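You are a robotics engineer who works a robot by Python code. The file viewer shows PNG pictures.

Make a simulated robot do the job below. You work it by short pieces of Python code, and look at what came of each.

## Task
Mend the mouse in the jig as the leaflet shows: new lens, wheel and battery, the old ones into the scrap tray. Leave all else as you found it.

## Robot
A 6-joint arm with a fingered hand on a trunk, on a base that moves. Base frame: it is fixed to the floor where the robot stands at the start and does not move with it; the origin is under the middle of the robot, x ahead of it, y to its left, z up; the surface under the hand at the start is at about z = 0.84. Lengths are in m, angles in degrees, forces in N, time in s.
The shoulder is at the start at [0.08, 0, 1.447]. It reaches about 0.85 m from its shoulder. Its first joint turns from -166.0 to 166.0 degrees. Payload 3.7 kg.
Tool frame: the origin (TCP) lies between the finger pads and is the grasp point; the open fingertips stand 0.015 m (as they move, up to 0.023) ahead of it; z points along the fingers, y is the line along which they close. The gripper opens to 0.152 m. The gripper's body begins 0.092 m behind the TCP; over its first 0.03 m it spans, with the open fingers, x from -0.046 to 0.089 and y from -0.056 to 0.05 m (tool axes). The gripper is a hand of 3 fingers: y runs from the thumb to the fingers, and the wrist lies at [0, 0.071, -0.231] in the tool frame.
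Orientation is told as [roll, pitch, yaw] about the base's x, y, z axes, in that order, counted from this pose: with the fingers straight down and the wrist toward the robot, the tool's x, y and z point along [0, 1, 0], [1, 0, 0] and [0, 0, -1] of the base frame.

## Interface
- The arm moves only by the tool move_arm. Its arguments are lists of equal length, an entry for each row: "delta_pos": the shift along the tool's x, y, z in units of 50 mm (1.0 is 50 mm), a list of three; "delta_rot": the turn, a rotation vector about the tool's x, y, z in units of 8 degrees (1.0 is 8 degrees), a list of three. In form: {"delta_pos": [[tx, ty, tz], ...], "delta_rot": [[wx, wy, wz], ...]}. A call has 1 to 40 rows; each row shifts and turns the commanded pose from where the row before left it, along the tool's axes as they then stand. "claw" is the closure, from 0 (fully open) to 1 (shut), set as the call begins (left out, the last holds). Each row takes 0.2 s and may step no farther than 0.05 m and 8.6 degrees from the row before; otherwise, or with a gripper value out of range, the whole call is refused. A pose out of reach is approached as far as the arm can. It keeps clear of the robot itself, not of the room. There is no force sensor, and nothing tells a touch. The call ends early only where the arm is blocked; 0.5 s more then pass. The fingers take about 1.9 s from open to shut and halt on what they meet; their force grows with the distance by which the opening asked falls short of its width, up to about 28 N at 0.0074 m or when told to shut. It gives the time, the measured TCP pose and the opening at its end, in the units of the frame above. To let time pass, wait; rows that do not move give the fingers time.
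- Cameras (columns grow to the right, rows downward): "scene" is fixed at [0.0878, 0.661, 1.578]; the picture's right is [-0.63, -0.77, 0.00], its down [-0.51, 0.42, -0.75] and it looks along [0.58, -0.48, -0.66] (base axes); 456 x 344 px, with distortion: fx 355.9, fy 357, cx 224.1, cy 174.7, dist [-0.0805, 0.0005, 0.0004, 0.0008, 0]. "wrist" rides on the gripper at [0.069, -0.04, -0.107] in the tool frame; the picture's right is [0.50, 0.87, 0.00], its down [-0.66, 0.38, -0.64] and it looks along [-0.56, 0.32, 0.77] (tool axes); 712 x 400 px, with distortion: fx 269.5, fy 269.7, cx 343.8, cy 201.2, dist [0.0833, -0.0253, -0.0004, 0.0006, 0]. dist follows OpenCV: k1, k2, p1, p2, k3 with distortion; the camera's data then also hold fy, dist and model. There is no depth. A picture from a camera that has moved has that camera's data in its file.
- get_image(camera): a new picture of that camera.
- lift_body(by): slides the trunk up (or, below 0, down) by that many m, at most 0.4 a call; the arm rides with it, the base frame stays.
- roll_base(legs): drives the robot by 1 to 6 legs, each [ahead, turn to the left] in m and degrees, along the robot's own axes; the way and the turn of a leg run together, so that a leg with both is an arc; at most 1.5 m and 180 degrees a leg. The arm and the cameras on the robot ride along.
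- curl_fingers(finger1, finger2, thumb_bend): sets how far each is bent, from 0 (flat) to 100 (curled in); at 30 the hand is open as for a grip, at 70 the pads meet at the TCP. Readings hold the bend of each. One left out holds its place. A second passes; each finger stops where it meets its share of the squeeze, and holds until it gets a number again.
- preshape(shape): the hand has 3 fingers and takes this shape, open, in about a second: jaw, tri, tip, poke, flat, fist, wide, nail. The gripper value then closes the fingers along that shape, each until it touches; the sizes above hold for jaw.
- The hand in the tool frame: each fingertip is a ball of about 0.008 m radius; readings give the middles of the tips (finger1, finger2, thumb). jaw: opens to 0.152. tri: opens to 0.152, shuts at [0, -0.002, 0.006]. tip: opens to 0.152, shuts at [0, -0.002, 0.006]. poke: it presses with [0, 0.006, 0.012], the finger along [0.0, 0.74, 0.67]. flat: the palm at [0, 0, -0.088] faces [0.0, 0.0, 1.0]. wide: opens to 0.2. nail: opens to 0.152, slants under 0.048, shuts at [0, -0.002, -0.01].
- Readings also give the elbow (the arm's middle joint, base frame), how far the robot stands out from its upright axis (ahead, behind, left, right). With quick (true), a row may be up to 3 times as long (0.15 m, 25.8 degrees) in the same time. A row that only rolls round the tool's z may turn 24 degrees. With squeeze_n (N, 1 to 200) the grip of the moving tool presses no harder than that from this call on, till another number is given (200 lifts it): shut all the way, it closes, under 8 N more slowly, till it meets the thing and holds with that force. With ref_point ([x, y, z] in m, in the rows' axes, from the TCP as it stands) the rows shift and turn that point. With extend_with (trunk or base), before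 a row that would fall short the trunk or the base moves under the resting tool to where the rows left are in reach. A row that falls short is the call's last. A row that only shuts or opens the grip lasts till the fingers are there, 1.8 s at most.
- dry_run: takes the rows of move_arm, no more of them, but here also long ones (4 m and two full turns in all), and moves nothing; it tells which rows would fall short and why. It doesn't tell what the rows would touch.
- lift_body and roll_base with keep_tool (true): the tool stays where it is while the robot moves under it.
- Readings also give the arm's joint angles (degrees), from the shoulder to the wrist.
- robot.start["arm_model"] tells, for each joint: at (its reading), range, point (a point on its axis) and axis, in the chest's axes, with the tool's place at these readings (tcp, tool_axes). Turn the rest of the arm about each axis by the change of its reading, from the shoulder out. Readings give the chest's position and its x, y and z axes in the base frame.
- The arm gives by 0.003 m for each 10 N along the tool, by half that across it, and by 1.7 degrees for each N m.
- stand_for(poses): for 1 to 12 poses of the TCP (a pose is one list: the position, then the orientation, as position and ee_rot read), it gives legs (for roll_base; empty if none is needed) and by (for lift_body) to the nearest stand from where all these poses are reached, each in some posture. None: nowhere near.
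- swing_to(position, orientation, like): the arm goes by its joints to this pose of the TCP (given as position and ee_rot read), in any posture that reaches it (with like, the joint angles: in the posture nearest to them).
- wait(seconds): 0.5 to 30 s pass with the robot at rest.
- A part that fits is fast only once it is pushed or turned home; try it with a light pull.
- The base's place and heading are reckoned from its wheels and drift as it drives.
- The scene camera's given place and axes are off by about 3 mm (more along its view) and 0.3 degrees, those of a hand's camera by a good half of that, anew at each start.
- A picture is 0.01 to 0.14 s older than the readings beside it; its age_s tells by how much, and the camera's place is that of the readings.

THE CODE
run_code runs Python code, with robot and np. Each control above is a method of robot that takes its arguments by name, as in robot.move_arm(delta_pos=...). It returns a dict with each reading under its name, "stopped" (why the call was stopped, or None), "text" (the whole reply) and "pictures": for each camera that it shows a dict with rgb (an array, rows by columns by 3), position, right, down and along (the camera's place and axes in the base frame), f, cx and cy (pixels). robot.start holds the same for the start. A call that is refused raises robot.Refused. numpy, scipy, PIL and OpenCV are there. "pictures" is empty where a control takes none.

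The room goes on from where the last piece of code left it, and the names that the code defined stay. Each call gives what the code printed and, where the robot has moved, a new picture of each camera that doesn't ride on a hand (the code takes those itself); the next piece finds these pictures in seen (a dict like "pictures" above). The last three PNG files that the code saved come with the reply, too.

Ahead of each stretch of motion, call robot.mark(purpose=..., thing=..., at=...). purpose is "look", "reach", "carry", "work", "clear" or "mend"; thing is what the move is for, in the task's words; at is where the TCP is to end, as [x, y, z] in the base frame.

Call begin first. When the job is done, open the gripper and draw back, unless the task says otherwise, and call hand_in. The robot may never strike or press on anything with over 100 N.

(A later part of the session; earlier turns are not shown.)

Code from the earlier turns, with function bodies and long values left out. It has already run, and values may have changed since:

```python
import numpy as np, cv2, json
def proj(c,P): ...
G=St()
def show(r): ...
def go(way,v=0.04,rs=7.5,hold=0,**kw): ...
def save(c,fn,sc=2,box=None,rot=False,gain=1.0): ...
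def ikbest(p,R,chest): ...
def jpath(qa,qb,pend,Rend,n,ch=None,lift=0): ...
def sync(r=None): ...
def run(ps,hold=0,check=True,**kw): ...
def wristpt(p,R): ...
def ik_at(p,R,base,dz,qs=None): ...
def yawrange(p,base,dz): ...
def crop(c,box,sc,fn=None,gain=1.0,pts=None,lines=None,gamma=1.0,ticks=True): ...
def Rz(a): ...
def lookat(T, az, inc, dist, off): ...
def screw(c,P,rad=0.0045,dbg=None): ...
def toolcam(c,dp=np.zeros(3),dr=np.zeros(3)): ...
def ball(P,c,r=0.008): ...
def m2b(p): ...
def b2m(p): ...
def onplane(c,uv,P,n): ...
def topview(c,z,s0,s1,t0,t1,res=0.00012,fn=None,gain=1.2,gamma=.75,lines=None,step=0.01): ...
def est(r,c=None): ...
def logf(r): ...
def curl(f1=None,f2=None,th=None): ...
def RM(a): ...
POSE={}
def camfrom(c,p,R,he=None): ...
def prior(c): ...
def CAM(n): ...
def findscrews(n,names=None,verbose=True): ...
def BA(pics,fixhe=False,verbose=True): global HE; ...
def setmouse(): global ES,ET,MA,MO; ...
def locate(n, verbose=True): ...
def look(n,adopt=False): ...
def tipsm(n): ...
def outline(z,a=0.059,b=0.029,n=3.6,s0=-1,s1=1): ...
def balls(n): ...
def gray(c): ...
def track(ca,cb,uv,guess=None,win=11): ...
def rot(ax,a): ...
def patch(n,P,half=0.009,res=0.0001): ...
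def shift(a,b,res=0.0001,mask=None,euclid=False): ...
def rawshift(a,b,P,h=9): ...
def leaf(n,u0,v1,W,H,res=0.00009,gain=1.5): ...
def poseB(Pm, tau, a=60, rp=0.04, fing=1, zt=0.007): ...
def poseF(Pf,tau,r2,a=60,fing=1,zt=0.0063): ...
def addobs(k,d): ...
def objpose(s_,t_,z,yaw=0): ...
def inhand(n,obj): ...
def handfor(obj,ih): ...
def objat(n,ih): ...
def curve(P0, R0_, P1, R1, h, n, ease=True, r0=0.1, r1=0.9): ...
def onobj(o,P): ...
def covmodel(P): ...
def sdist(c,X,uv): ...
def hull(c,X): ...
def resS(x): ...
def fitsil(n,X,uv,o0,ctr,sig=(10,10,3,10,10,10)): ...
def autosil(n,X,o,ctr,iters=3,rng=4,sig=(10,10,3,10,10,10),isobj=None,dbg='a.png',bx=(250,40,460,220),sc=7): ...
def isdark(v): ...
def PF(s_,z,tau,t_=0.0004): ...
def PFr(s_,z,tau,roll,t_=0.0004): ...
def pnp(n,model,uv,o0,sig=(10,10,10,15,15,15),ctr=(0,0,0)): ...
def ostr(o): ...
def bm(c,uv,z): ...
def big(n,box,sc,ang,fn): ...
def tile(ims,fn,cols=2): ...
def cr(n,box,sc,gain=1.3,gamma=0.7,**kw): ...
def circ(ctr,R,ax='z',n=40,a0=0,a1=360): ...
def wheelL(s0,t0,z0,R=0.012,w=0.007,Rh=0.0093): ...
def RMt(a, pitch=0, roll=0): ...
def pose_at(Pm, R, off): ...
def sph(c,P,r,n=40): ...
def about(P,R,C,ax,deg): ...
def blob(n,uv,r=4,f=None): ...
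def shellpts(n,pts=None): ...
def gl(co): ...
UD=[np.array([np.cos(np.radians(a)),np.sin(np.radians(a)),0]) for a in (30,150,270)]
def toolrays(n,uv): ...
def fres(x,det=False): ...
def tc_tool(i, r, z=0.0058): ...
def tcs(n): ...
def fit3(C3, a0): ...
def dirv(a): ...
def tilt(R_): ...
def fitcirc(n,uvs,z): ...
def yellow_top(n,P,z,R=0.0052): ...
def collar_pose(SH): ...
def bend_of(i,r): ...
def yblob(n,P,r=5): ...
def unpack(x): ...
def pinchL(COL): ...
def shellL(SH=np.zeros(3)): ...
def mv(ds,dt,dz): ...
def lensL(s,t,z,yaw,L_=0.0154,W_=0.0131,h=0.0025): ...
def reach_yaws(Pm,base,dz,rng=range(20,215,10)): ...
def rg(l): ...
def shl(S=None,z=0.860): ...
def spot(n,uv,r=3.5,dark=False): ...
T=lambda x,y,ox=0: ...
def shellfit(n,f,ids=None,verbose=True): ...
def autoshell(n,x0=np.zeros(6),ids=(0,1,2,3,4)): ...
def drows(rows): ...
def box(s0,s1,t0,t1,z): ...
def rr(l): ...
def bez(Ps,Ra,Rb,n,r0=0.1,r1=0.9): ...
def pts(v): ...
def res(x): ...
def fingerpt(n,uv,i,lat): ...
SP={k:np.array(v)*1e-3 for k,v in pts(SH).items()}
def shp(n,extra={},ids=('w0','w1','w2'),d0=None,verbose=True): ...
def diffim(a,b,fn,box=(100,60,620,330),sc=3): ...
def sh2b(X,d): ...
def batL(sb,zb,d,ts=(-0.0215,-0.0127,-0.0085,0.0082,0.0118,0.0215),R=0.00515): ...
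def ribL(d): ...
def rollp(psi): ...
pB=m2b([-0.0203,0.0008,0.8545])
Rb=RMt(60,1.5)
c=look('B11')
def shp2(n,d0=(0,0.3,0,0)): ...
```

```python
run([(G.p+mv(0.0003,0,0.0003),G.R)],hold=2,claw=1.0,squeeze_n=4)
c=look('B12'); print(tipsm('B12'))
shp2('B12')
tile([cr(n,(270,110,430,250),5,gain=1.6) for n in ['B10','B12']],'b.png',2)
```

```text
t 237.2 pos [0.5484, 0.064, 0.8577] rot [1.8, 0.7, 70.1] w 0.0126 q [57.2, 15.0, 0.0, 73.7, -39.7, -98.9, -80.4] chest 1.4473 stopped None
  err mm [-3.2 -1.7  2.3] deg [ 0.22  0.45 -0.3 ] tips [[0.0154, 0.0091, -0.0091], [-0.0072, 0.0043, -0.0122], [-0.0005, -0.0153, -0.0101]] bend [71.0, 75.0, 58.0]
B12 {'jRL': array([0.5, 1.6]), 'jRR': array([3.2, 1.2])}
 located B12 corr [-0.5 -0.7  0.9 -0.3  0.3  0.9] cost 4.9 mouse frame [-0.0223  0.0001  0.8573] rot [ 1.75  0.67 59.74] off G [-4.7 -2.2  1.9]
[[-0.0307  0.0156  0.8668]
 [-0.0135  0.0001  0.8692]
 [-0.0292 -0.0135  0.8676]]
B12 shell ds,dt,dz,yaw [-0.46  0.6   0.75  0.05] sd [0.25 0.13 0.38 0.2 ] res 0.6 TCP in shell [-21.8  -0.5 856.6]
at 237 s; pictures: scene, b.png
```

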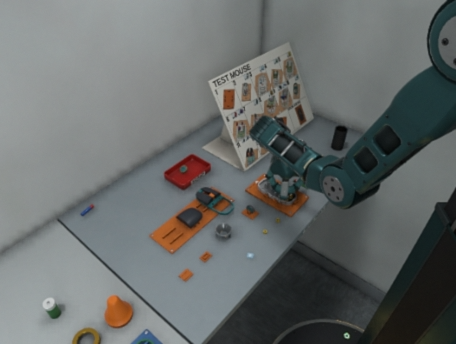

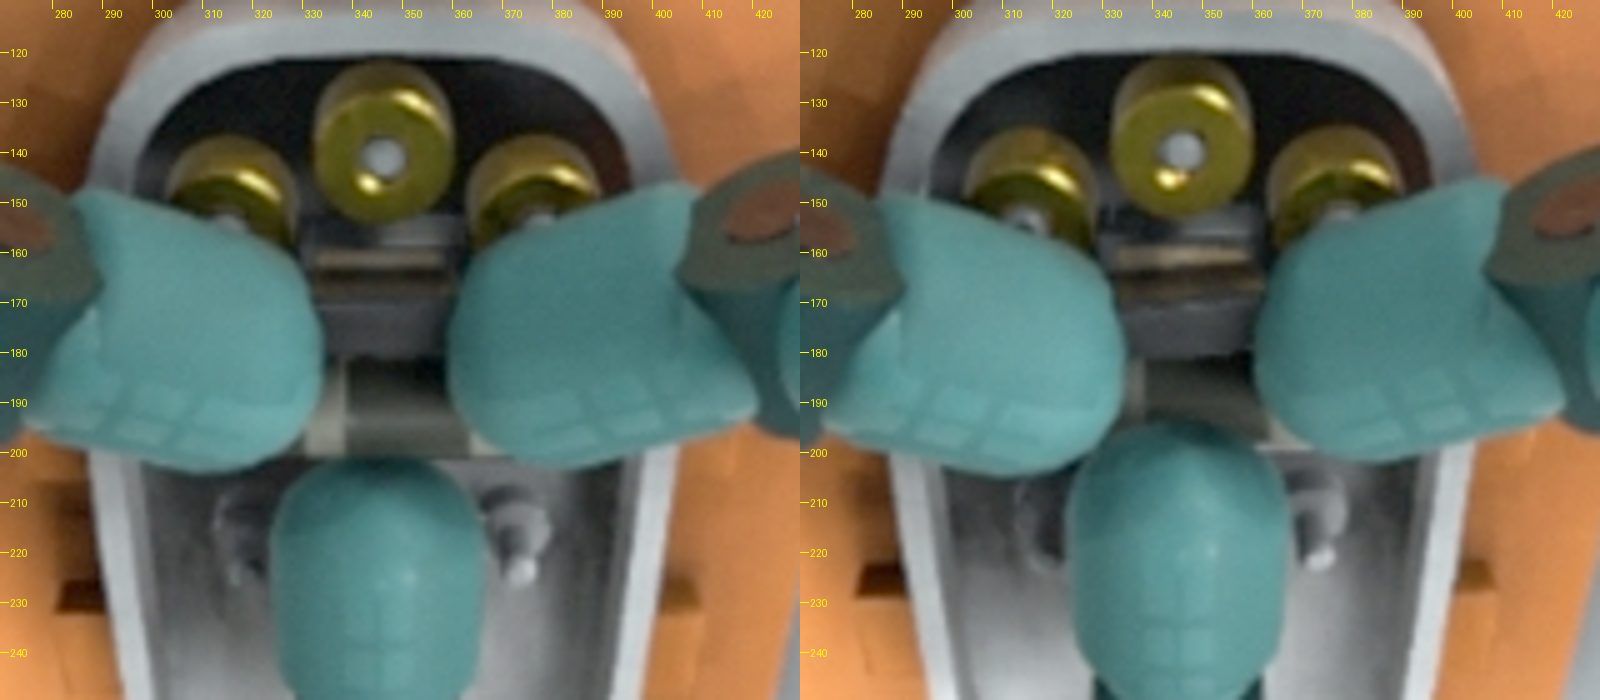

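```python
robot.mark(purpose='mend',thing='old battery',at=list(m2b([-0.02,0,0.895])))
run([(G.p+mv(-0.002,-0.001,0.0008),G.R)],hold=1,claw=0.83,squeeze_n=4)
Rb=RMt(60,9)
go([(G.p+mv(0,0,0.006),G.R,0.003),(m2b([-0.0185,0,0.895]),Rb,0.012)])
r=robot.preshape(shape='jaw');G.last=r;show(r)
print([bend_of(i,x) for i,x in enumerate((0.0205,0.0155,0.0205))])
```

```text
t 238.2 pos [0.5501, 0.0635, 0.8575] rot [1.3, 0.6, 70.1] w 0.0206 q [57.4, 15.0, 0.0, 74.0, -39.6, -98.6, -80.4] chest 1.4468 stopped None
  err mm [ 0.2 -0.8  1.3] deg [ 0.14 -0.05 -0.3 ] tips [[0.0183, 0.0098, -0.0094], [-0.0119, 0.007, -0.0118], [-0.0004, -0.02, -0.0096]] bend [70.0, 73.0, 55.0]
t 239.6 pos [0.5509, 0.0658, 0.8966] rot [7.8, 4.0, 70.3] w 0.0264 q [56.0, 19.7, 0.0, 73.9, -43.0, -108.2, -87.1] chest 1.4471 stopped None
  err mm [0.3 1.7 1.6] deg [ 0.45 -0.17 -0.4 ] tips [[0.0191, 0.0106, -0.0107], [-0.018, 0.0102, -0.0093], [0.0004, -0.0223, -0.0094]] bend [69.0, 70.0, 55.0]
t 240.5 pos [0.5508, 0.0658, 0.8963] rot [7.8, 3.9, 70.3] w 0.1458 q [56.0, 19.7, 0.0, 73.8, -43.0, -108.1, -87.1] chest 1.4471 stopped None
  err mm [0.2 1.7 1.3] deg [ 0.55 -0.21 -0.4 ] tips [[0.0709, 0.041, 0.0071], [-0.0716, 0.0411, 0.007], [0.0003, -0.0825, 0.0072]] bend [31.0, 31.0, 32.0]
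[63.84615384615385, 66.41025641025641, 63.84615384615385]
at 241 s; pictures: scene
```

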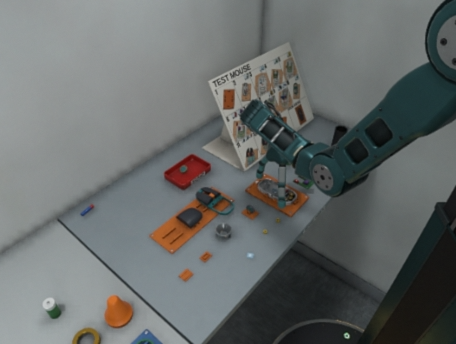

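```python
curl(64.3,66.5,64.3)
c=look('B13'); print(tipsm('B13'))
shp('B13',ids=('w0','w1','w2'),d0=np.array([0.,0.5,0,0.]))
save(c,'a.png')
```

```text
t 241.8 pos [0.5508, 0.0659, 0.8963] rot [7.8, 3.9, 70.3] w 0.1082 q [56.0, 19.7, 0.0, 73.8, -43.0, -108.1, -87.1] chest 1.4471 stopped None
  err mm [0.2 1.8 1.3] deg [ 0.55 -0.21 -0.4 ] tips [[0.0621, 0.0361, 0.0095], [-0.0623, 0.0364, 0.0093], [0.0003, -0.0697, 0.0105]] bend [36.0, 36.0, 33.0]
[(36.0, np.float64(0.0718), 0.0095), (36.0, np.float64(0.0722), 0.0093), (33.0, np.float64(0.0697), 0.0105)]
B13 {'jFR': array([-0.2,  0.2]), 'jFL': array([-0.1,  0.5]), 'jRL': array([-0.1,  0.8]), 'jRR': array([0.5, 0.6]), 'r1': array([-0.2,  0.3])}
 located B13 corr [-0.3 -0.1  0.1 -0.2  0.6  0.9] cost 1.6 mouse frame [-0.018   0.001   0.8958] rot [ 7.73  3.92 59.96] off G [0.3 1.1 0.8]
[[-0.0544  0.0636  0.8923]
 [ 0.0519  0.0011  0.8758]
 [-0.0547 -0.059   0.8902]]
B13 shell ds,dt,dz,yaw [0.19 0.53 0.22 0.26] sd [0.16 0.27 0.58 0.35] res 0.4 TCP in shell [-18.2   0.5 895.6]
at 242 s; pictures: scene, a.png
```

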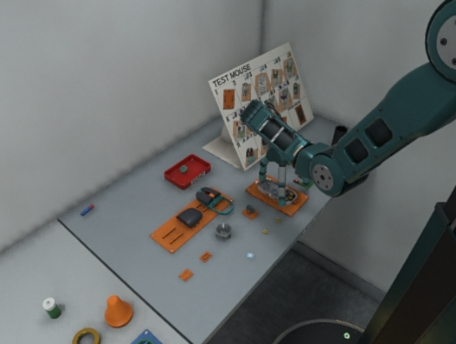

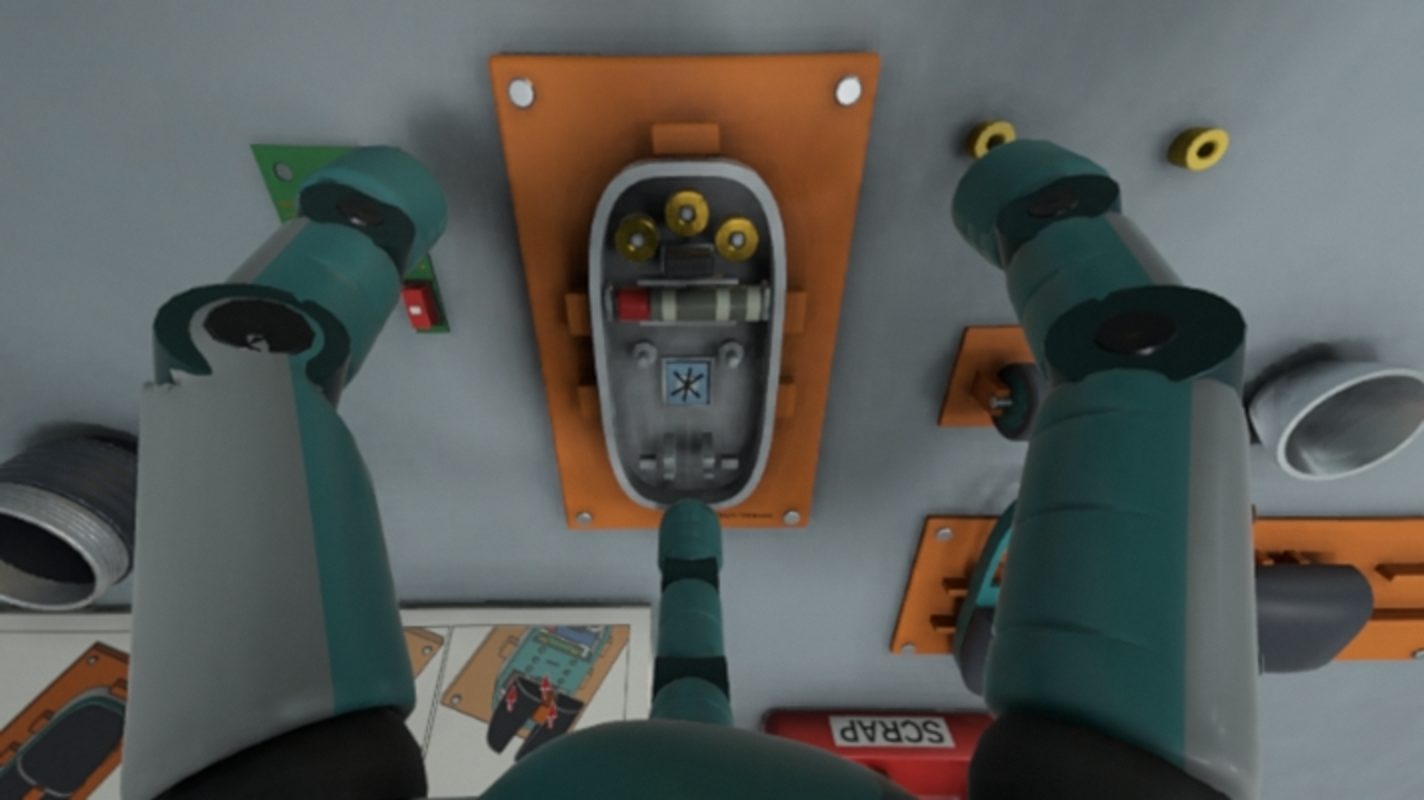

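```python
G.p,G.R=POSE['B13'][0].copy(),POSE['B13'][1].copy()
Rb=RMt(60,11)
OFFJ=np.array([0,0,0.006])
run([(G.p+mv(0,0,0.0005),Rb)],hold=3,claw=0.85,squeeze_n=20)
curl(None,66.5,None)
c=look('B14'); print(tipsm('B14'))
tile([cr('B13',(285,70,405,270),5,gain=1.5),cr('B14',(270,70,430,270),5,gain=1.5)],'b.png',2)
```

```text
t 243.1 pos [0.5504, 0.0654, 0.8961] rot [9.4, 5.8, 70.9] w 0.079 q [55.3, 21.2, 0.0, 70.7, -44.4, -108.5, -87.2] chest 1.4471 stopped None
  err mm [-0.5  0.3 -0.2] deg [-0.36 -0.04  0.07] tips [[0.0388, 0.0222, 0.0056], [-0.0388, 0.0217, 0.0067], [-0.0006, -0.0511, 0.0058]] bend [51.0, 51.0, 47.0]
t 244.1 pos [0.5511, 0.0654, 0.8959] rot [9.4, 5.8, 70.9] w 0.0432 q [55.3, 21.2, 0.0, 70.7, -44.4, -108.5, -87.2] chest 1.4471 stopped None
  err mm [ 0.2  0.3 -0.4] deg [-0.36 -0.04  0.07] tips [[0.0242, 0.0153, 0.0053], [-0.0147, 0.008, 0.0061], [0.0001, -0.0379, 0.0057]] bend [59.0, 65.0, 54.0]
[(59.0, np.float64(0.0286), 0.0053), (65.0, np.float64(0.0167), 0.0061), (54.0, np.float64(0.0379), 0.0057)]
B14 {'jFR': array([-0.7,  1.1]), 'jFL': array([-0.7,  1. ]), 'jRR': array([-0.1,  1.8])}
 located B14 corr [-0.8  0.1 -0.2  0.1  0.7  1.2] cost 3.1 mouse frame [-0.0186  0.0006  0.8955] rot [ 9.4   5.83 60.62] off G [-0.5 -0.5 -0.8]
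[[-0.0328  0.0259  0.8927]
 [-0.0034  0.0002  0.8863]
 [-0.0383 -0.0322  0.8938]]
at 244 s; pictures: scene, b.png
```

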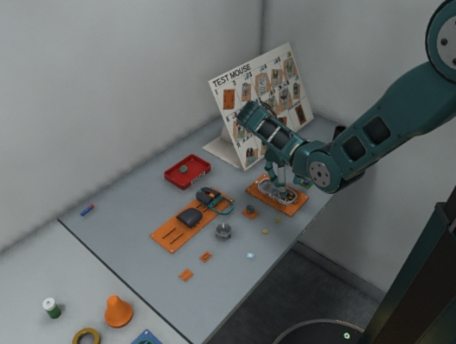

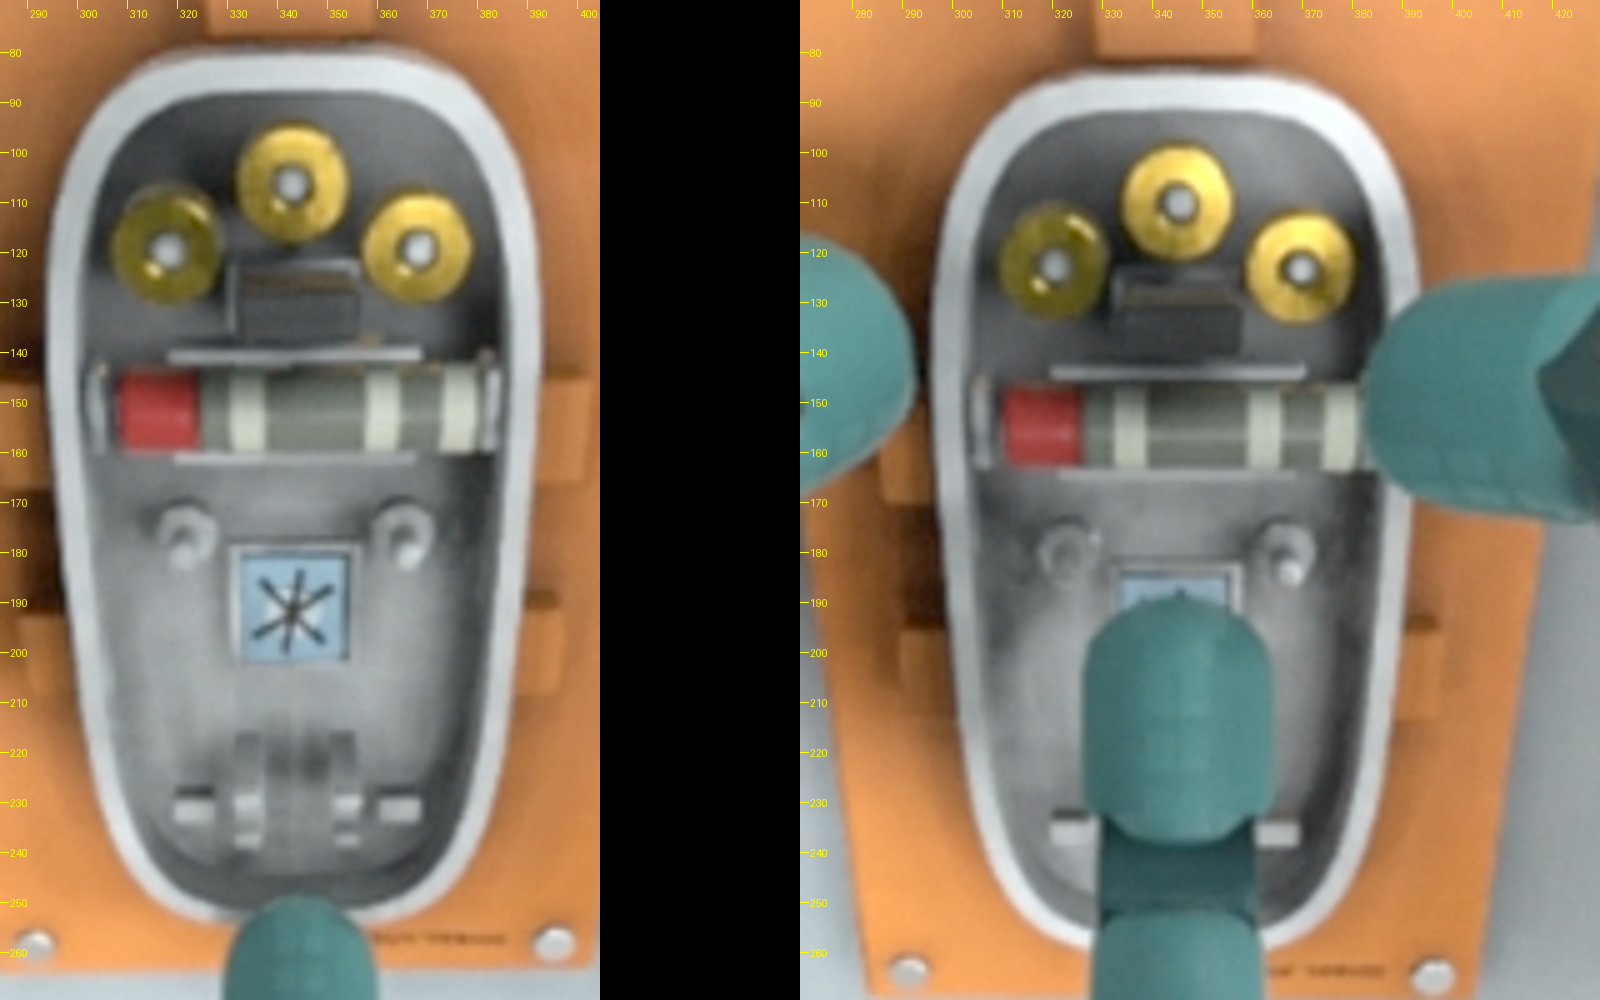

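```python
curl(64.3,66.5,64.3)
Cg=np.array([-0.0203,0.0005,0.8660])
pg,_=pose_at(Cg,Rb,OFFJ)
G.p,G.R=POSE['B14'][0].copy(),POSE['B14'][1].copy()
robot.mark(purpose='reach',thing='old battery',at=list(pg))
go([(pg+mv(0,0,0.008),Rb,0.005)],hold=1)
c=look('B15'); print(tipsm('B15'))
shp('B15',ids=('w1',),extra=dict(pL=spot('B15',proj(c,m2b(SP['pL'][None]+[0.0002,0.0005,0]))[0],2.5)),d0=np.array([0.2,0.5,0,0.]))
tile([cr('B15',(270,90,430,250),6,gain=1.5)],'b.png',1)
```

```text
t 245.1 pos [0.5511, 0.0654, 0.8959] rot [9.4, 5.8, 70.9] w 0.0199 q [55.3, 21.2, 0.0, 70.7, -44.4, -108.5, -87.2] chest 1.4471 stopped None
  err mm [ 0.2  0.3 -0.4] deg [-0.36 -0.04  0.07] tips [[0.0183, 0.0106, 0.0065], [-0.014, 0.0078, 0.006], [0.0, -0.0206, 0.0066]] bend [64.0, 66.0, 64.0]
[(64.0, np.float64(0.0211), 0.0065), (66.0, np.float64(0.016), 0.006), (64.0, np.float64(0.0206), 0.0066)]
t 246.2 pos [0.55, 0.0644, 0.8809] rot [9.8, 5.6, 71.0] w 0.0197 q [55.6, 21.8, 0.0, 66.3, -43.5, -106.0, -85.1] chest 1.4471 stopped None
  err mm [ 0.1 -0.   1. ] deg [-0.04  0.27  0.13] tips [[0.0183, 0.0106, 0.0065], [-0.014, 0.0078, 0.006], [0.0, -0.0206, 0.0066]] bend [64.0, 66.0, 64.0]
B15 {'jFR': array([-0.5,  0.8]), 'jFL': array([-0.5,  0.8]), 'jRL': array([-0.8,  1.6]), 'jRR': array([0.4, 1.4])}
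 located B15 corr [-0.6  0.1  0.1 -0.1  1.3  1.1] cost 3.5 mouse frame [-0.0193 -0.0003  0.8807] rot [ 9.91  5.63 60.68] off G [-0.  -0.8  0.8]
[[-0.031   0.018   0.8764]
 [-0.0048 -0.0005  0.8716]
 [-0.0307 -0.0182  0.8762]]
B15 shell ds,dt,dz,yaw [-0.11  1.15  0.02  1.08] sd [0.18 0.15 0.46 0.23] res 0.2 TCP in shell [-19.2  -1.1 880.6]
at 246 s; pictures: scene, b.png
```

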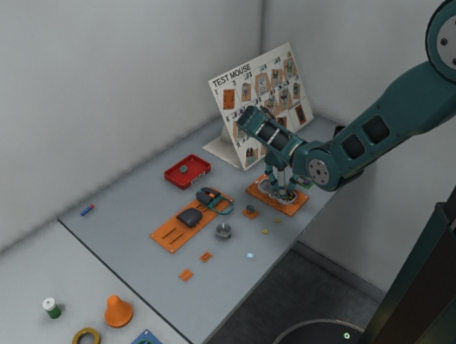

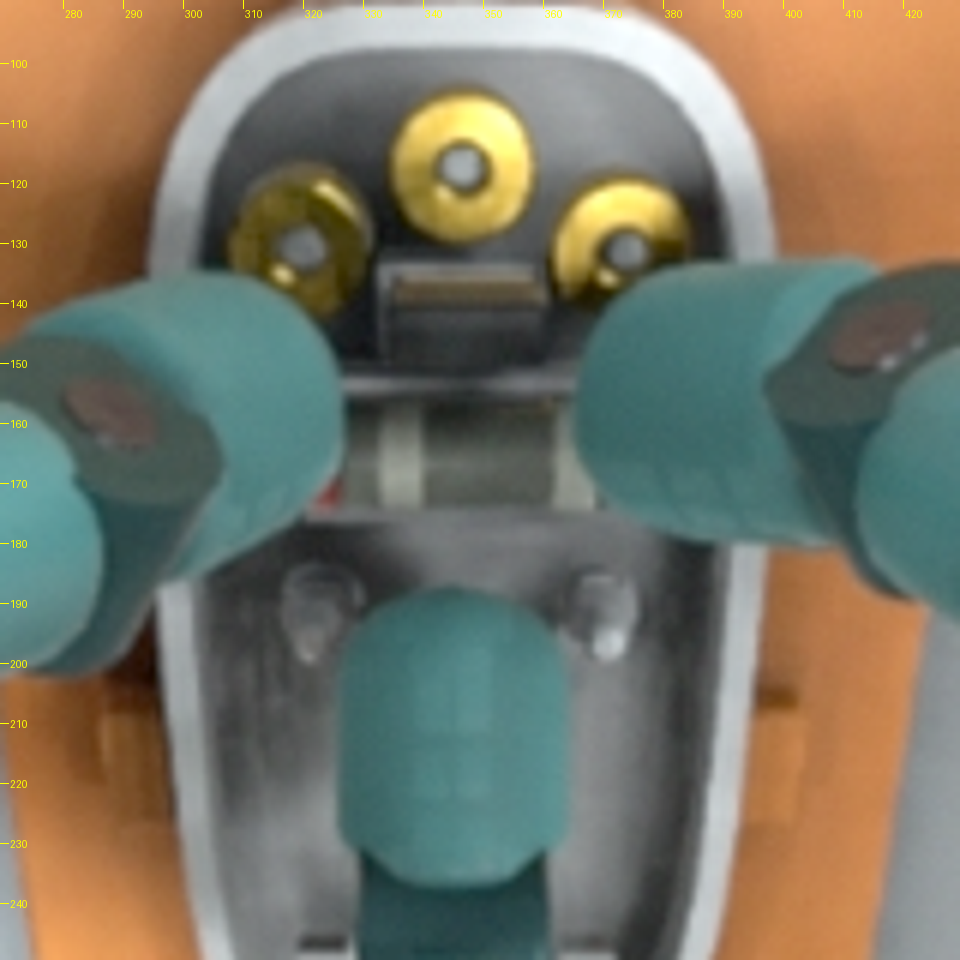

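```python
curl(64.9,67.3,64.8)
go([(G.p+mv(0.0002,0.0008,-0.004),G.R,0.004),(G.p+mv(0.0002,0.0008,-0.0102),G.R,0.002)],hold=1)
c=look('B16'); print(tipsm('B16'))
shp('B16',ids=('w1',),extra=dict(pL=spot('B16',proj(c,m2b(SP['pL'][None]+[0.0,0.0008,0]))[0],2.5)),d0=np.array([0.,0.5,0,0.5]))
tile([cr('B16',(270,90,430,250),6,gain=1.5)],'b.png',1)
```

```text
t 247.1 pos [0.55, 0.0645, 0.881] rot [9.8, 5.6, 71.0] w 0.0197 q [55.6, 21.8, 0.0, 66.4, -43.5, -106.0, -85.1] chest 1.4471 stopped None
  err mm [0.1 0.1 1.1] deg [-0.04  0.27  0.13] tips [[0.0183, 0.0106, 0.0065], [-0.0121, 0.0065, 0.0057], [0.0, -0.0206, 0.0066]] bend [64.0, 67.0, 64.0]
[(64.0, np.float64(0.0211), 0.0065), (67.0, np.float64(0.0137), 0.0057), (64.0, np.float64(0.0206), 0.0066)]
t 248.8 pos [0.5516, 0.065, 0.8708] rot [9.8, 5.6, 71.1] w 0.019 q [55.5, 22.2, 0.0, 63.6, -43.1, -104.4, -83.5] chest 1.4471 stopped None
  err mm [ 1.7 -0.2  1.1] deg [-0.04  0.27  0.23] tips [[0.0166, 0.0109, 0.0062], [-0.0121, 0.0065, 0.0057], [0.0, -0.0206, 0.0066]] bend [64.0, 67.0, 64.0]
B16 {'jFR': array([-0. ,  1.4]), 'jRL': array([-0.6,  2.1]), 'jRR': array([0.8, 2. ])}
 located B16 corr [-0.7 -0.2 -0.   0.1  1.9  0.3] cost 5.1 mouse frame [-0.0192  0.0002  0.8715] rot [ 9.91  5.69 60.67] off G [-0.  -1.1  1.8]
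[[-0.0292  0.0179  0.8671]
 [-0.0068 -0.0002  0.8631]
 [-0.0305 -0.0177  0.867 ]]
B16 shell ds,dt,dz,yaw [-0.19  1.02 -0.07  0.92] sd [0.17 0.14 0.42 0.22] res 0.1 TCP in shell [-19.   -0.5 871.5]
at 249 s; pictures: scene, b.png
```

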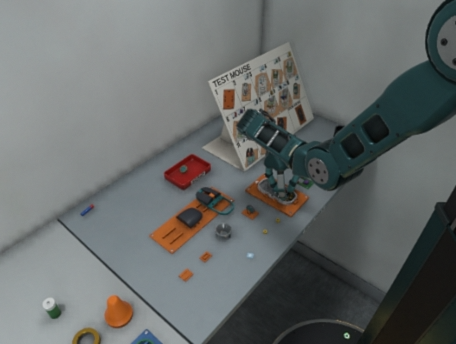

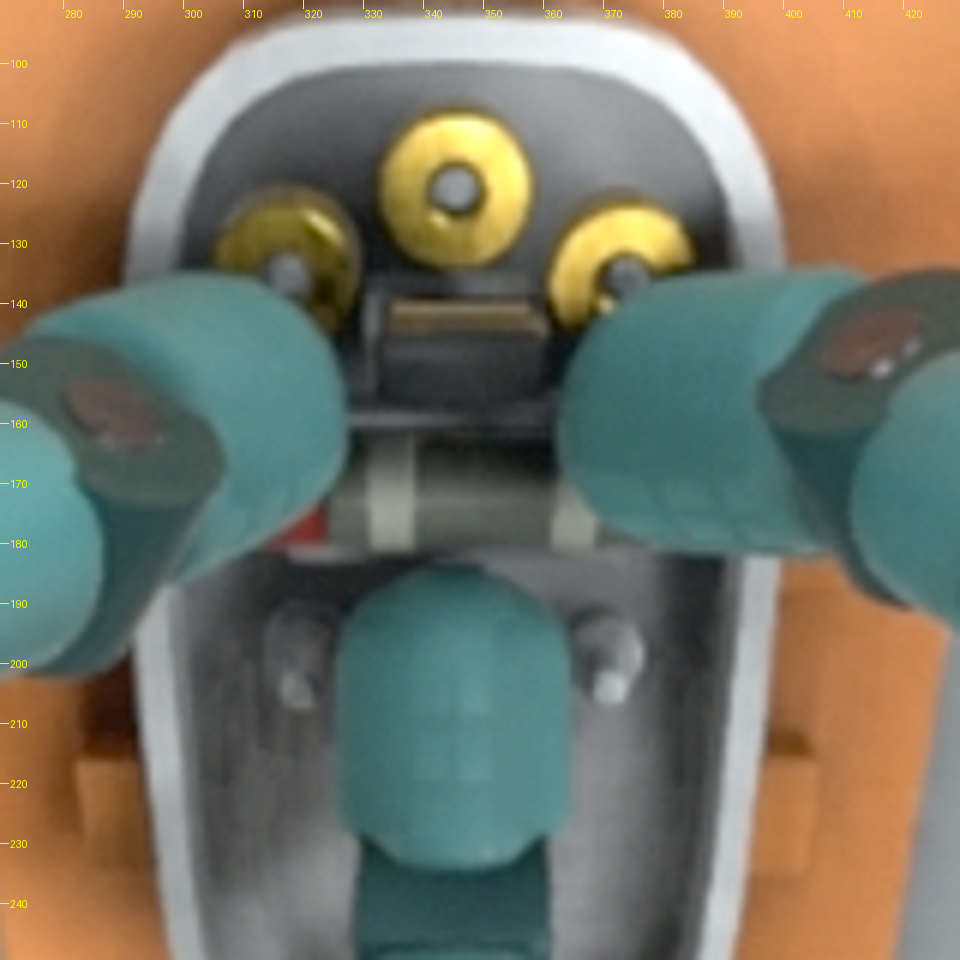

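```python
run([(G.p+mv(0,0.0003,-0.001),G.R)],hold=1,squeeze_n=12)
c=look('B17'); print(tipsm('B17'))
curl(None,73,None)
c=look('B18'); print(tipsm('B18'))
tile([cr(n,(270,110,430,250),5,gain=1.5) for n in ['B17','B18']],'b.png',2)
```

```text
t 249.7 pos [0.5518, 0.0646, 0.8709] rot [10.0, 5.8, 71.0] w 0.0185 q [55.5, 22.4, 0.0, 63.3, -43.2, -104.3, -83.3] chest 1.4468 stopped None
  err mm [ 1.9 -0.9  2.2] deg [-0.16  0.52  0.11] tips [[0.0166, 0.0109, 0.0062], [-0.0121, 0.0065, 0.0057], [0.0, -0.0206, 0.0066]] bend [64.0, 67.0, 64.0]
B17 {'jFR': array([-0.2,  0.7]), 'jRL': array([-0.5,  1.6]), 'jRR': array([0.7, 1.4])}
 located B17 corr [-0.5 -0.1  0.2 -0.   1.1  0.8] cost 2.6 mouse frame [-0.0189 -0.0001  0.8718] rot [ 9.97  5.84 60.65] off G [ 0.3 -1.6  3.1]
[[-0.029   0.0176  0.8675]
 [-0.0066 -0.0005  0.8634]
 [-0.0303 -0.0179  0.8674]]
t 251.4 pos [0.5526, 0.0638, 0.8708] rot [9.6, 5.5, 71.0] w 0.0226 q [55.5, 22.3, 0.0, 63.4, -43.0, -104.0, -83.1] chest 1.4463 stopped None
  err mm [ 2.7 -1.7  2.1] deg [-0.01  0.05  0.15] tips [[0.02, 0.0118, 0.0061], [-0.0073, 0.0038, 0.0038], [0.0, -0.0206, 0.0066]] bend [62.0, 71.0, 64.0]
[(62.0, np.float64(0.0232), 0.0061), (71.0, np.float64(0.0082), 0.0038), (64.0, np.float64(0.0206), 0.0066)]
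B18 {'jFR': array([-0.6,  0.4]), 'jFL': array([-0.6,  0.7]), 'jRL': array([-1.4,  1.6]), 'jRR': array([0.1, 1.3])}
 located B18 corr [-0.6  0.2  0.2 -0.4  1.3  0.8] cost 3.8 mouse frame [-0.017  -0.0001  0.8704] rot [ 9.65  5.59 60.68] off G [ 2.3 -1.3  1.7]
[[-0.0294  0.0201  0.8666]
 [-0.0096 -0.0004  0.865 ]
 [-0.0283 -0.018   0.8659]]
at 251 s; pictures: scene, b.png
```

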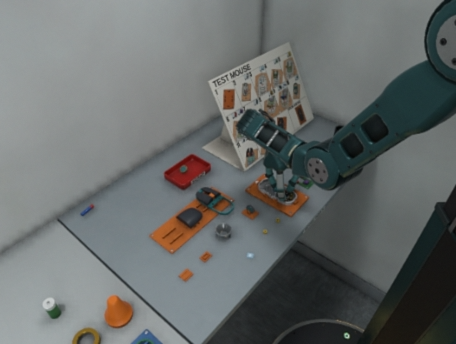

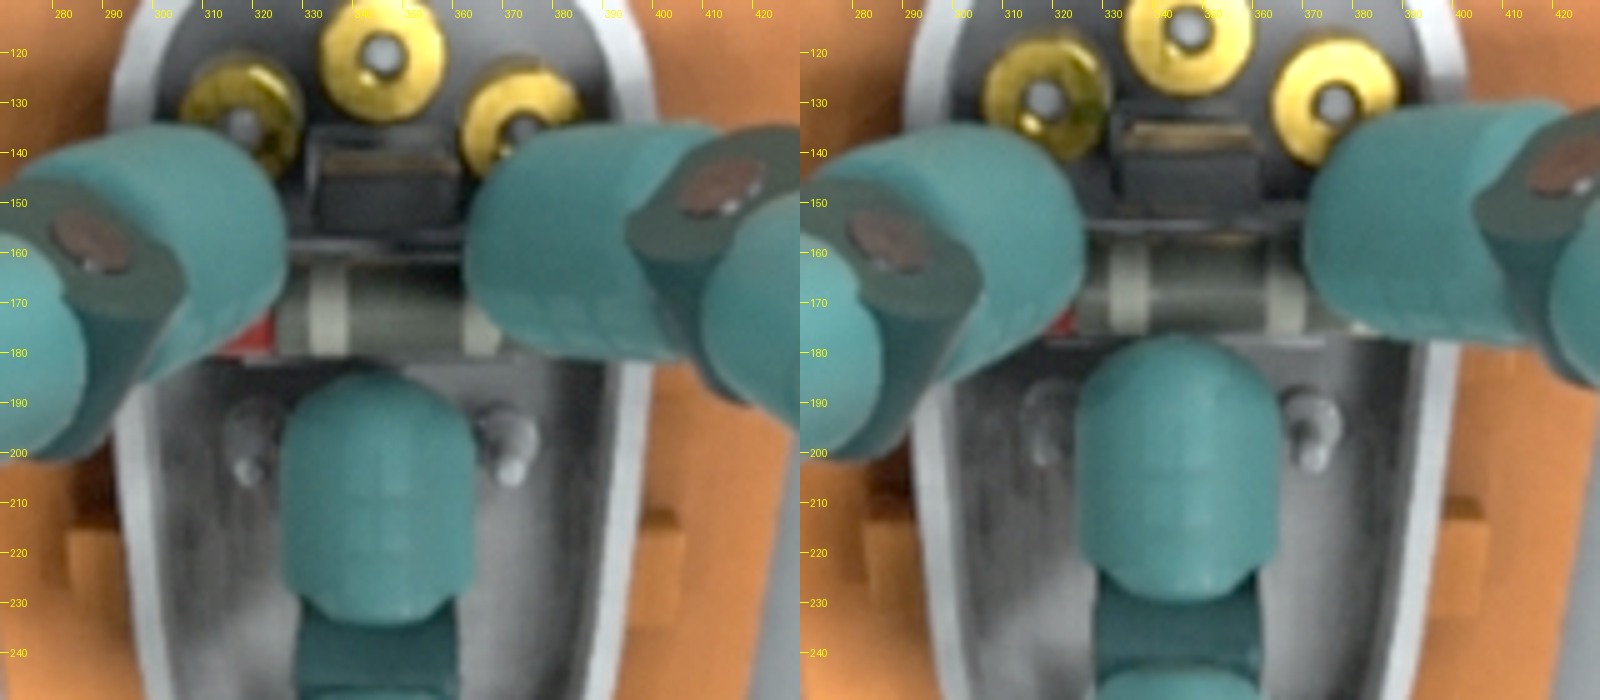

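```python
robot.mark(purpose='carry',thing='old battery',at=list(G.p+mv(0.002,0,0.006)))
go([(G.p+mv(0.0015,0,0.006),G.R,0.0015)])
c=look('B19'); print(tipsm('B19'))
tile([cr(n,(270,110,430,250),5,gain=1.5) for n in ['B18','B19']],'b.png',2)
```

```text
t 252.7 pos [0.5516, 0.0649, 0.8746] rot [9.8, 5.6, 71.0] w 0.028 q [55.5, 22.3, 0.0, 64.3, -43.2, -104.9, -83.9] chest 1.4469 stopped None
  err mm [ 0.2 -0.9 -0.1] deg [-0.04  0.27  0.13] tips [[0.0247, 0.0146, 0.0066], [-0.0015, 0.0011, 0.002], [-0.0003, -0.0195, 0.007]] bend [59.0, 73.0, 64.0]
B19 {'jFR': array([-0.4,  0.1]), 'jFL': array([-0.8, -0.1]), 'jRL': array([-1.6,  1.2]), 'jRR': array([0.4, 1. ])}
 located B19 corr [-0.4  0.2  0.6  0.2  1.3  0.6] cost 4.9 mouse frame [-0.0179 -0.      0.8747] rot [ 9.88  5.64 60.63] off G [-0.2 -1.7  0. ]
[[-0.0331  0.025   0.871 ]
 [-0.0165  0.0002  0.8724]
 [-0.0286 -0.0171  0.8697]]
at 253 s; pictures: scene, b.png
```

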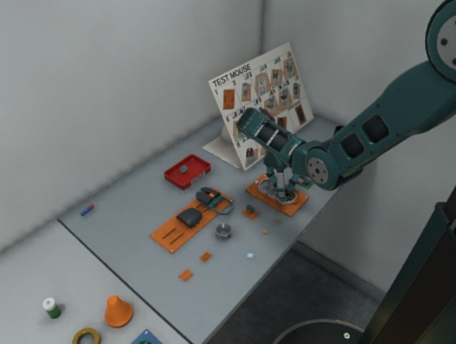

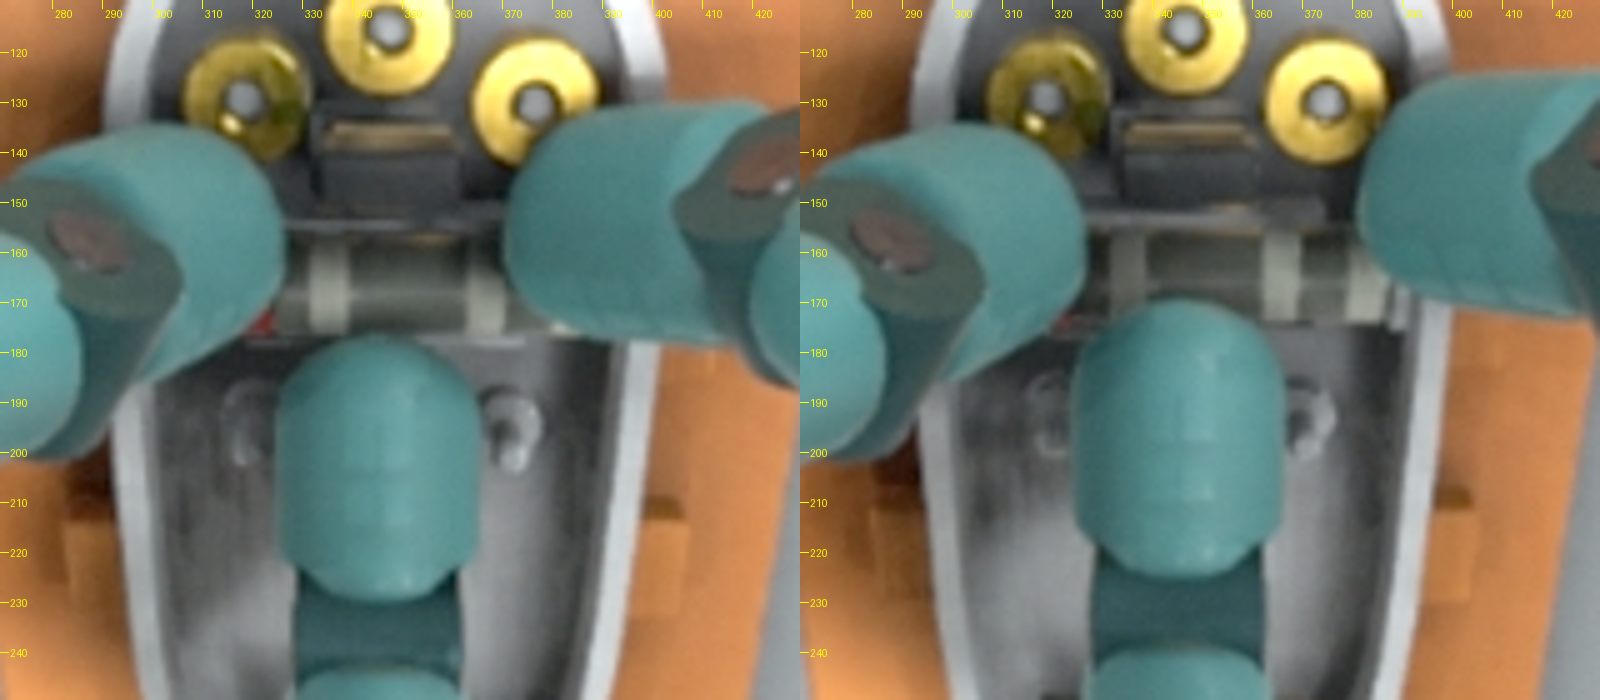

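```python
robot.mark(purpose='mend',thing='old battery',at=list(m2b([-0.019,0,0.872])))
Rb=RMt(60,-2)
def rearpose(Ts,Tz,R,t=0.0006,r=0.0183):
    off=np.array([0,0,0.006])+R.T@(R@(-UD[1]))*r*0.5
    return pose_at(np.array([Ts,t,Tz]),R,off)
run([(G.p+mv(0,0,0.003),G.R)],squeeze_n=28)
curl(65,61,65)
c=look('B20'); print(tipsm('B20'))
G.p,G.R=POSE['B20'][0].copy(),POSE['B20'][1].copy()
go([rearpose(-0.0310,0.8725,Rb)+(0.003,),rearpose(-0.0310,0.8660,Rb)+(0.0025,),rearpose(-0.0262,0.8645,Rb)+(0.0015,)],rs=5,hold=1)
c=look('B21'); print(tipsm('B21'))
shp('B21',ids=('w1',),extra=dict(pL=spot('B21',proj(c,m2b(SP['pL'][None]+[0.0005,0.0005,0]))[0],2.5)),d0=np.array([0.5,0.5,0,0.]))
tile([cr(n,(270,100,430,250),5,gain=1.5) for n in ['B20','B21']],'b.png',2)
```

```text
t 253.2 pos [0.5523, 0.0643, 0.8783] rot [9.7, 5.6, 71.0] w 0.0284 q [55.5, 22.2, 0.0, 65.1, -43.3, -105.4, -84.4] chest 1.4469 stopped None
  err mm [ 0.9 -1.5  0.6] deg [-0.07  0.18  0.14] tips [[0.026, 0.0149, 0.0073], [-0.0015, 0.0011, 0.002], [-0.0003, -0.0195, 0.007]] bend [58.0, 73.0, 64.0]
t 254.1 pos [0.5521, 0.0643, 0.8782] rot [9.8, 5.6, 71.0] w 0.0156 q [55.5, 22.2, 0.0, 65.1, -43.3, -105.4, -84.4] chest 1.4469 stopped None
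  err mm [ 0.7 -1.5  0.5] deg [-0.04  0.27  0.13] tips [[0.0165, 0.0094, 0.0057], [-0.0201, 0.012, 0.0061], [-0.0001, -0.0178, 0.0055]] bend [65.0, 62.0, 65.0]
[(65.0, np.float64(0.019), 0.0057), (62.0, np.float64(0.0234), 0.0061), (65.0, np.float64(0.0178), 0.0055)]
B20 {'jFR': array([-0.6,  0.6]), 'jRR': array([0.1, 1.5])}
 located B20 corr [-0.6  0.1 -0.  -0.   0.4  1. ] cost 2.0 mouse frame [-0.0177 -0.0001  0.8775] rot [ 9.79  5.64 60.68] off G [ 0.  -1.8 -0.2]
[[-0.0283  0.0162  0.8738]
 [ 0.004   0.0003  0.8669]
 [-0.0274 -0.0157  0.8738]]
t 256.8 pos [0.5484, 0.0652, 0.8755] rot [-1.7, -0.9, 70.2] w 0.017 q [57.5, 12.4, 0.0, 81.9, -39.2, -100.1, -81.8] chest 1.4472 stopped None
  err mm [-3.3  0.3  4.7] deg [-0.08  0.06 -0.2 ] tips [[0.0158, 0.009, 0.0078], [-0.0218, 0.0128, 0.0058], [-0.0005, -0.0185, 0.0069]] bend [64.0, 61.0, 66.0]
B21 {'jRL': array([-1.2, -2.8]), 'jRR': array([-0.7, -2.9])}
 located B21 corr [0.7 0.5 0.9 0.  0.2 0.1] cost 4.6 mouse frame [-0.0199  0.001   0.8753] rot [-1.73 -0.85 59.85] off G [-2.6 -0.1  4.5]
[[-0.0287  0.0167  0.8671]
 [ 0.0056  0.0011  0.8703]
 [-0.0285 -0.0153  0.8681]]
B21 shell ds,dt,dz,yaw [ 0.12  0.7  -0.19 -0.06] sd [0.27 0.15 0.43 0.22] res 0.2 TCP in shell [-20.    0.2 875.5]
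at 257 s; pictures: scene, b.png
```

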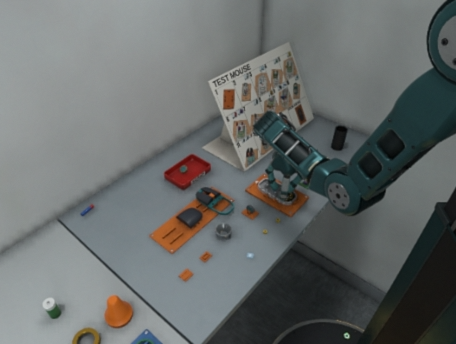

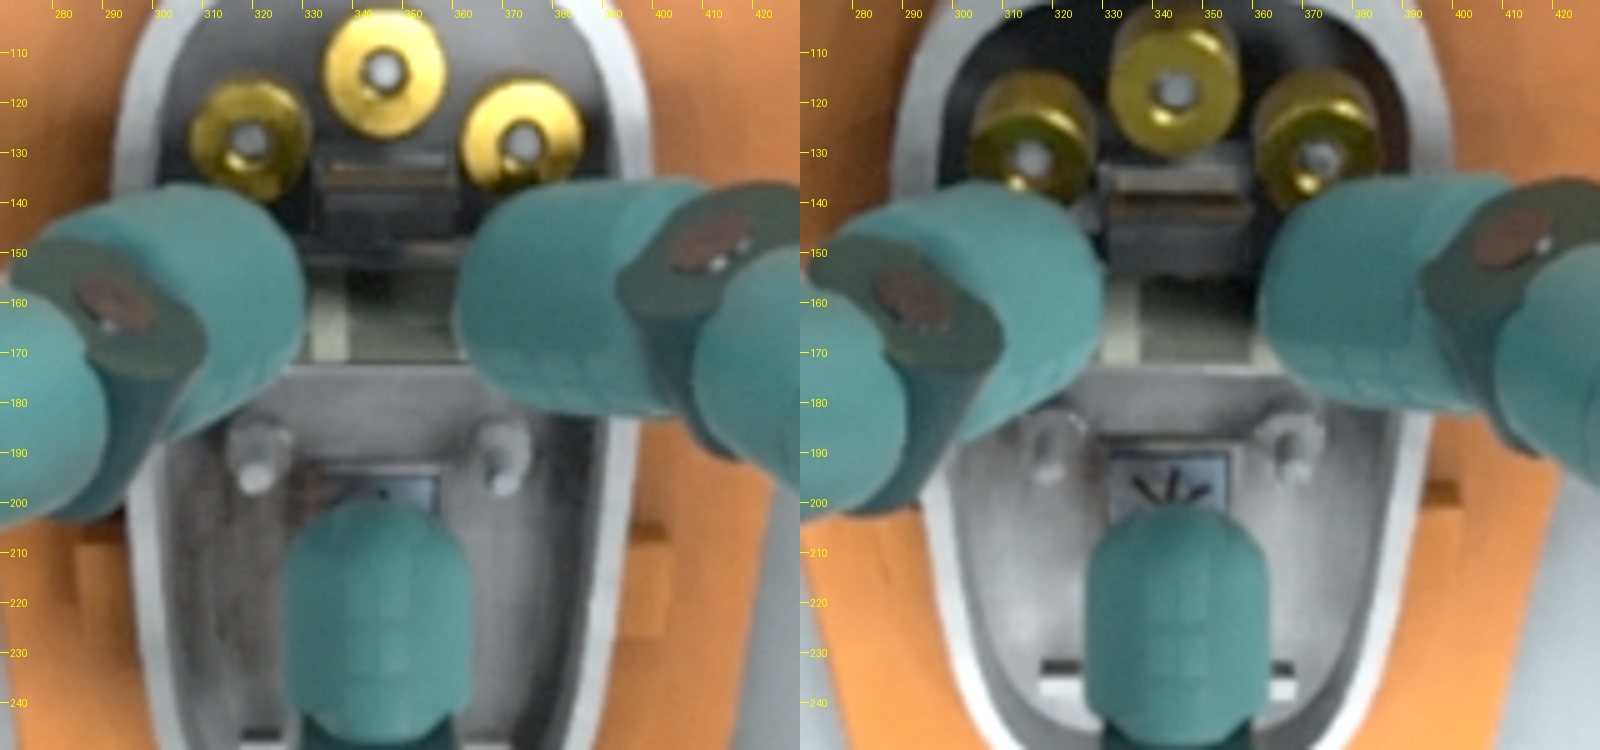

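```python
pact=POSE['B21'][0].copy(); pact[1]+=0
dlat=b2m(G.p)[1]-b2m(pact)[1]
path=[(3.3,-3.2),(3.7,-2.2),(4.5,-0.8),(5.7,0.7),(7.4,2.0)]
robot.mark(purpose='work',thing='old battery',at=list(pact+mv(0.015,0,0.006)))
run([(pact+mv(a*1e-3,dlat,b*1e-3),G.R) for a,b in path],hold=1)
c=look('B22'); print(tipsm('B22'))
shp('B22',ids=('w0','w1','w2'),d0=np.array([0.5,0.5,0,0.]))
tile([cr(n,(270,100,430,250),5,gain=1.5) for n in ['B21','B22']],'b.png',2)
```

```text
t 258.7 pos [0.5562, 0.0677, 0.8794] rot [-1.8, -1.2, 70.2] w 0.0154 q [57.5, 13.1, 0.0, 81.7, -38.8, -100.3, -81.9] chest 1.4477 stopped None
  err mm [-0.2  2.   2.1] deg [ 0.17 -0.13 -0.21] tips [[0.0147, 0.0091, 0.0057], [-0.0218, 0.0128, 0.0058], [0.0, -0.0181, 0.0058]] bend [66.0, 61.0, 65.0]
B22 {'jRL': array([1.1, 0. ]), 'jRR': array([1.9, 0.2])}
 located B22 corr [ 0.  -0.6  0.4 -0.2  0.2 -0. ] cost 1.5 mouse frame [-0.0126  0.0006  0.8783] rot [-1.84 -1.24 59.82] off G [-0.2 -0.   1. ]
[[-0.0205  0.0159  0.8723]
 [ 0.0129  0.0007  0.8734]
 [-0.0215 -0.015   0.8721]]
B22 shell ds,dt,dz,yaw [ 0.44 -0.29 -0.92  0.04] sd [0.22 0.24 0.5  0.31] res 1.2 TCP in shell [-13.1   0.9 879.2]
at 259 s; pictures: scene, b.png
```

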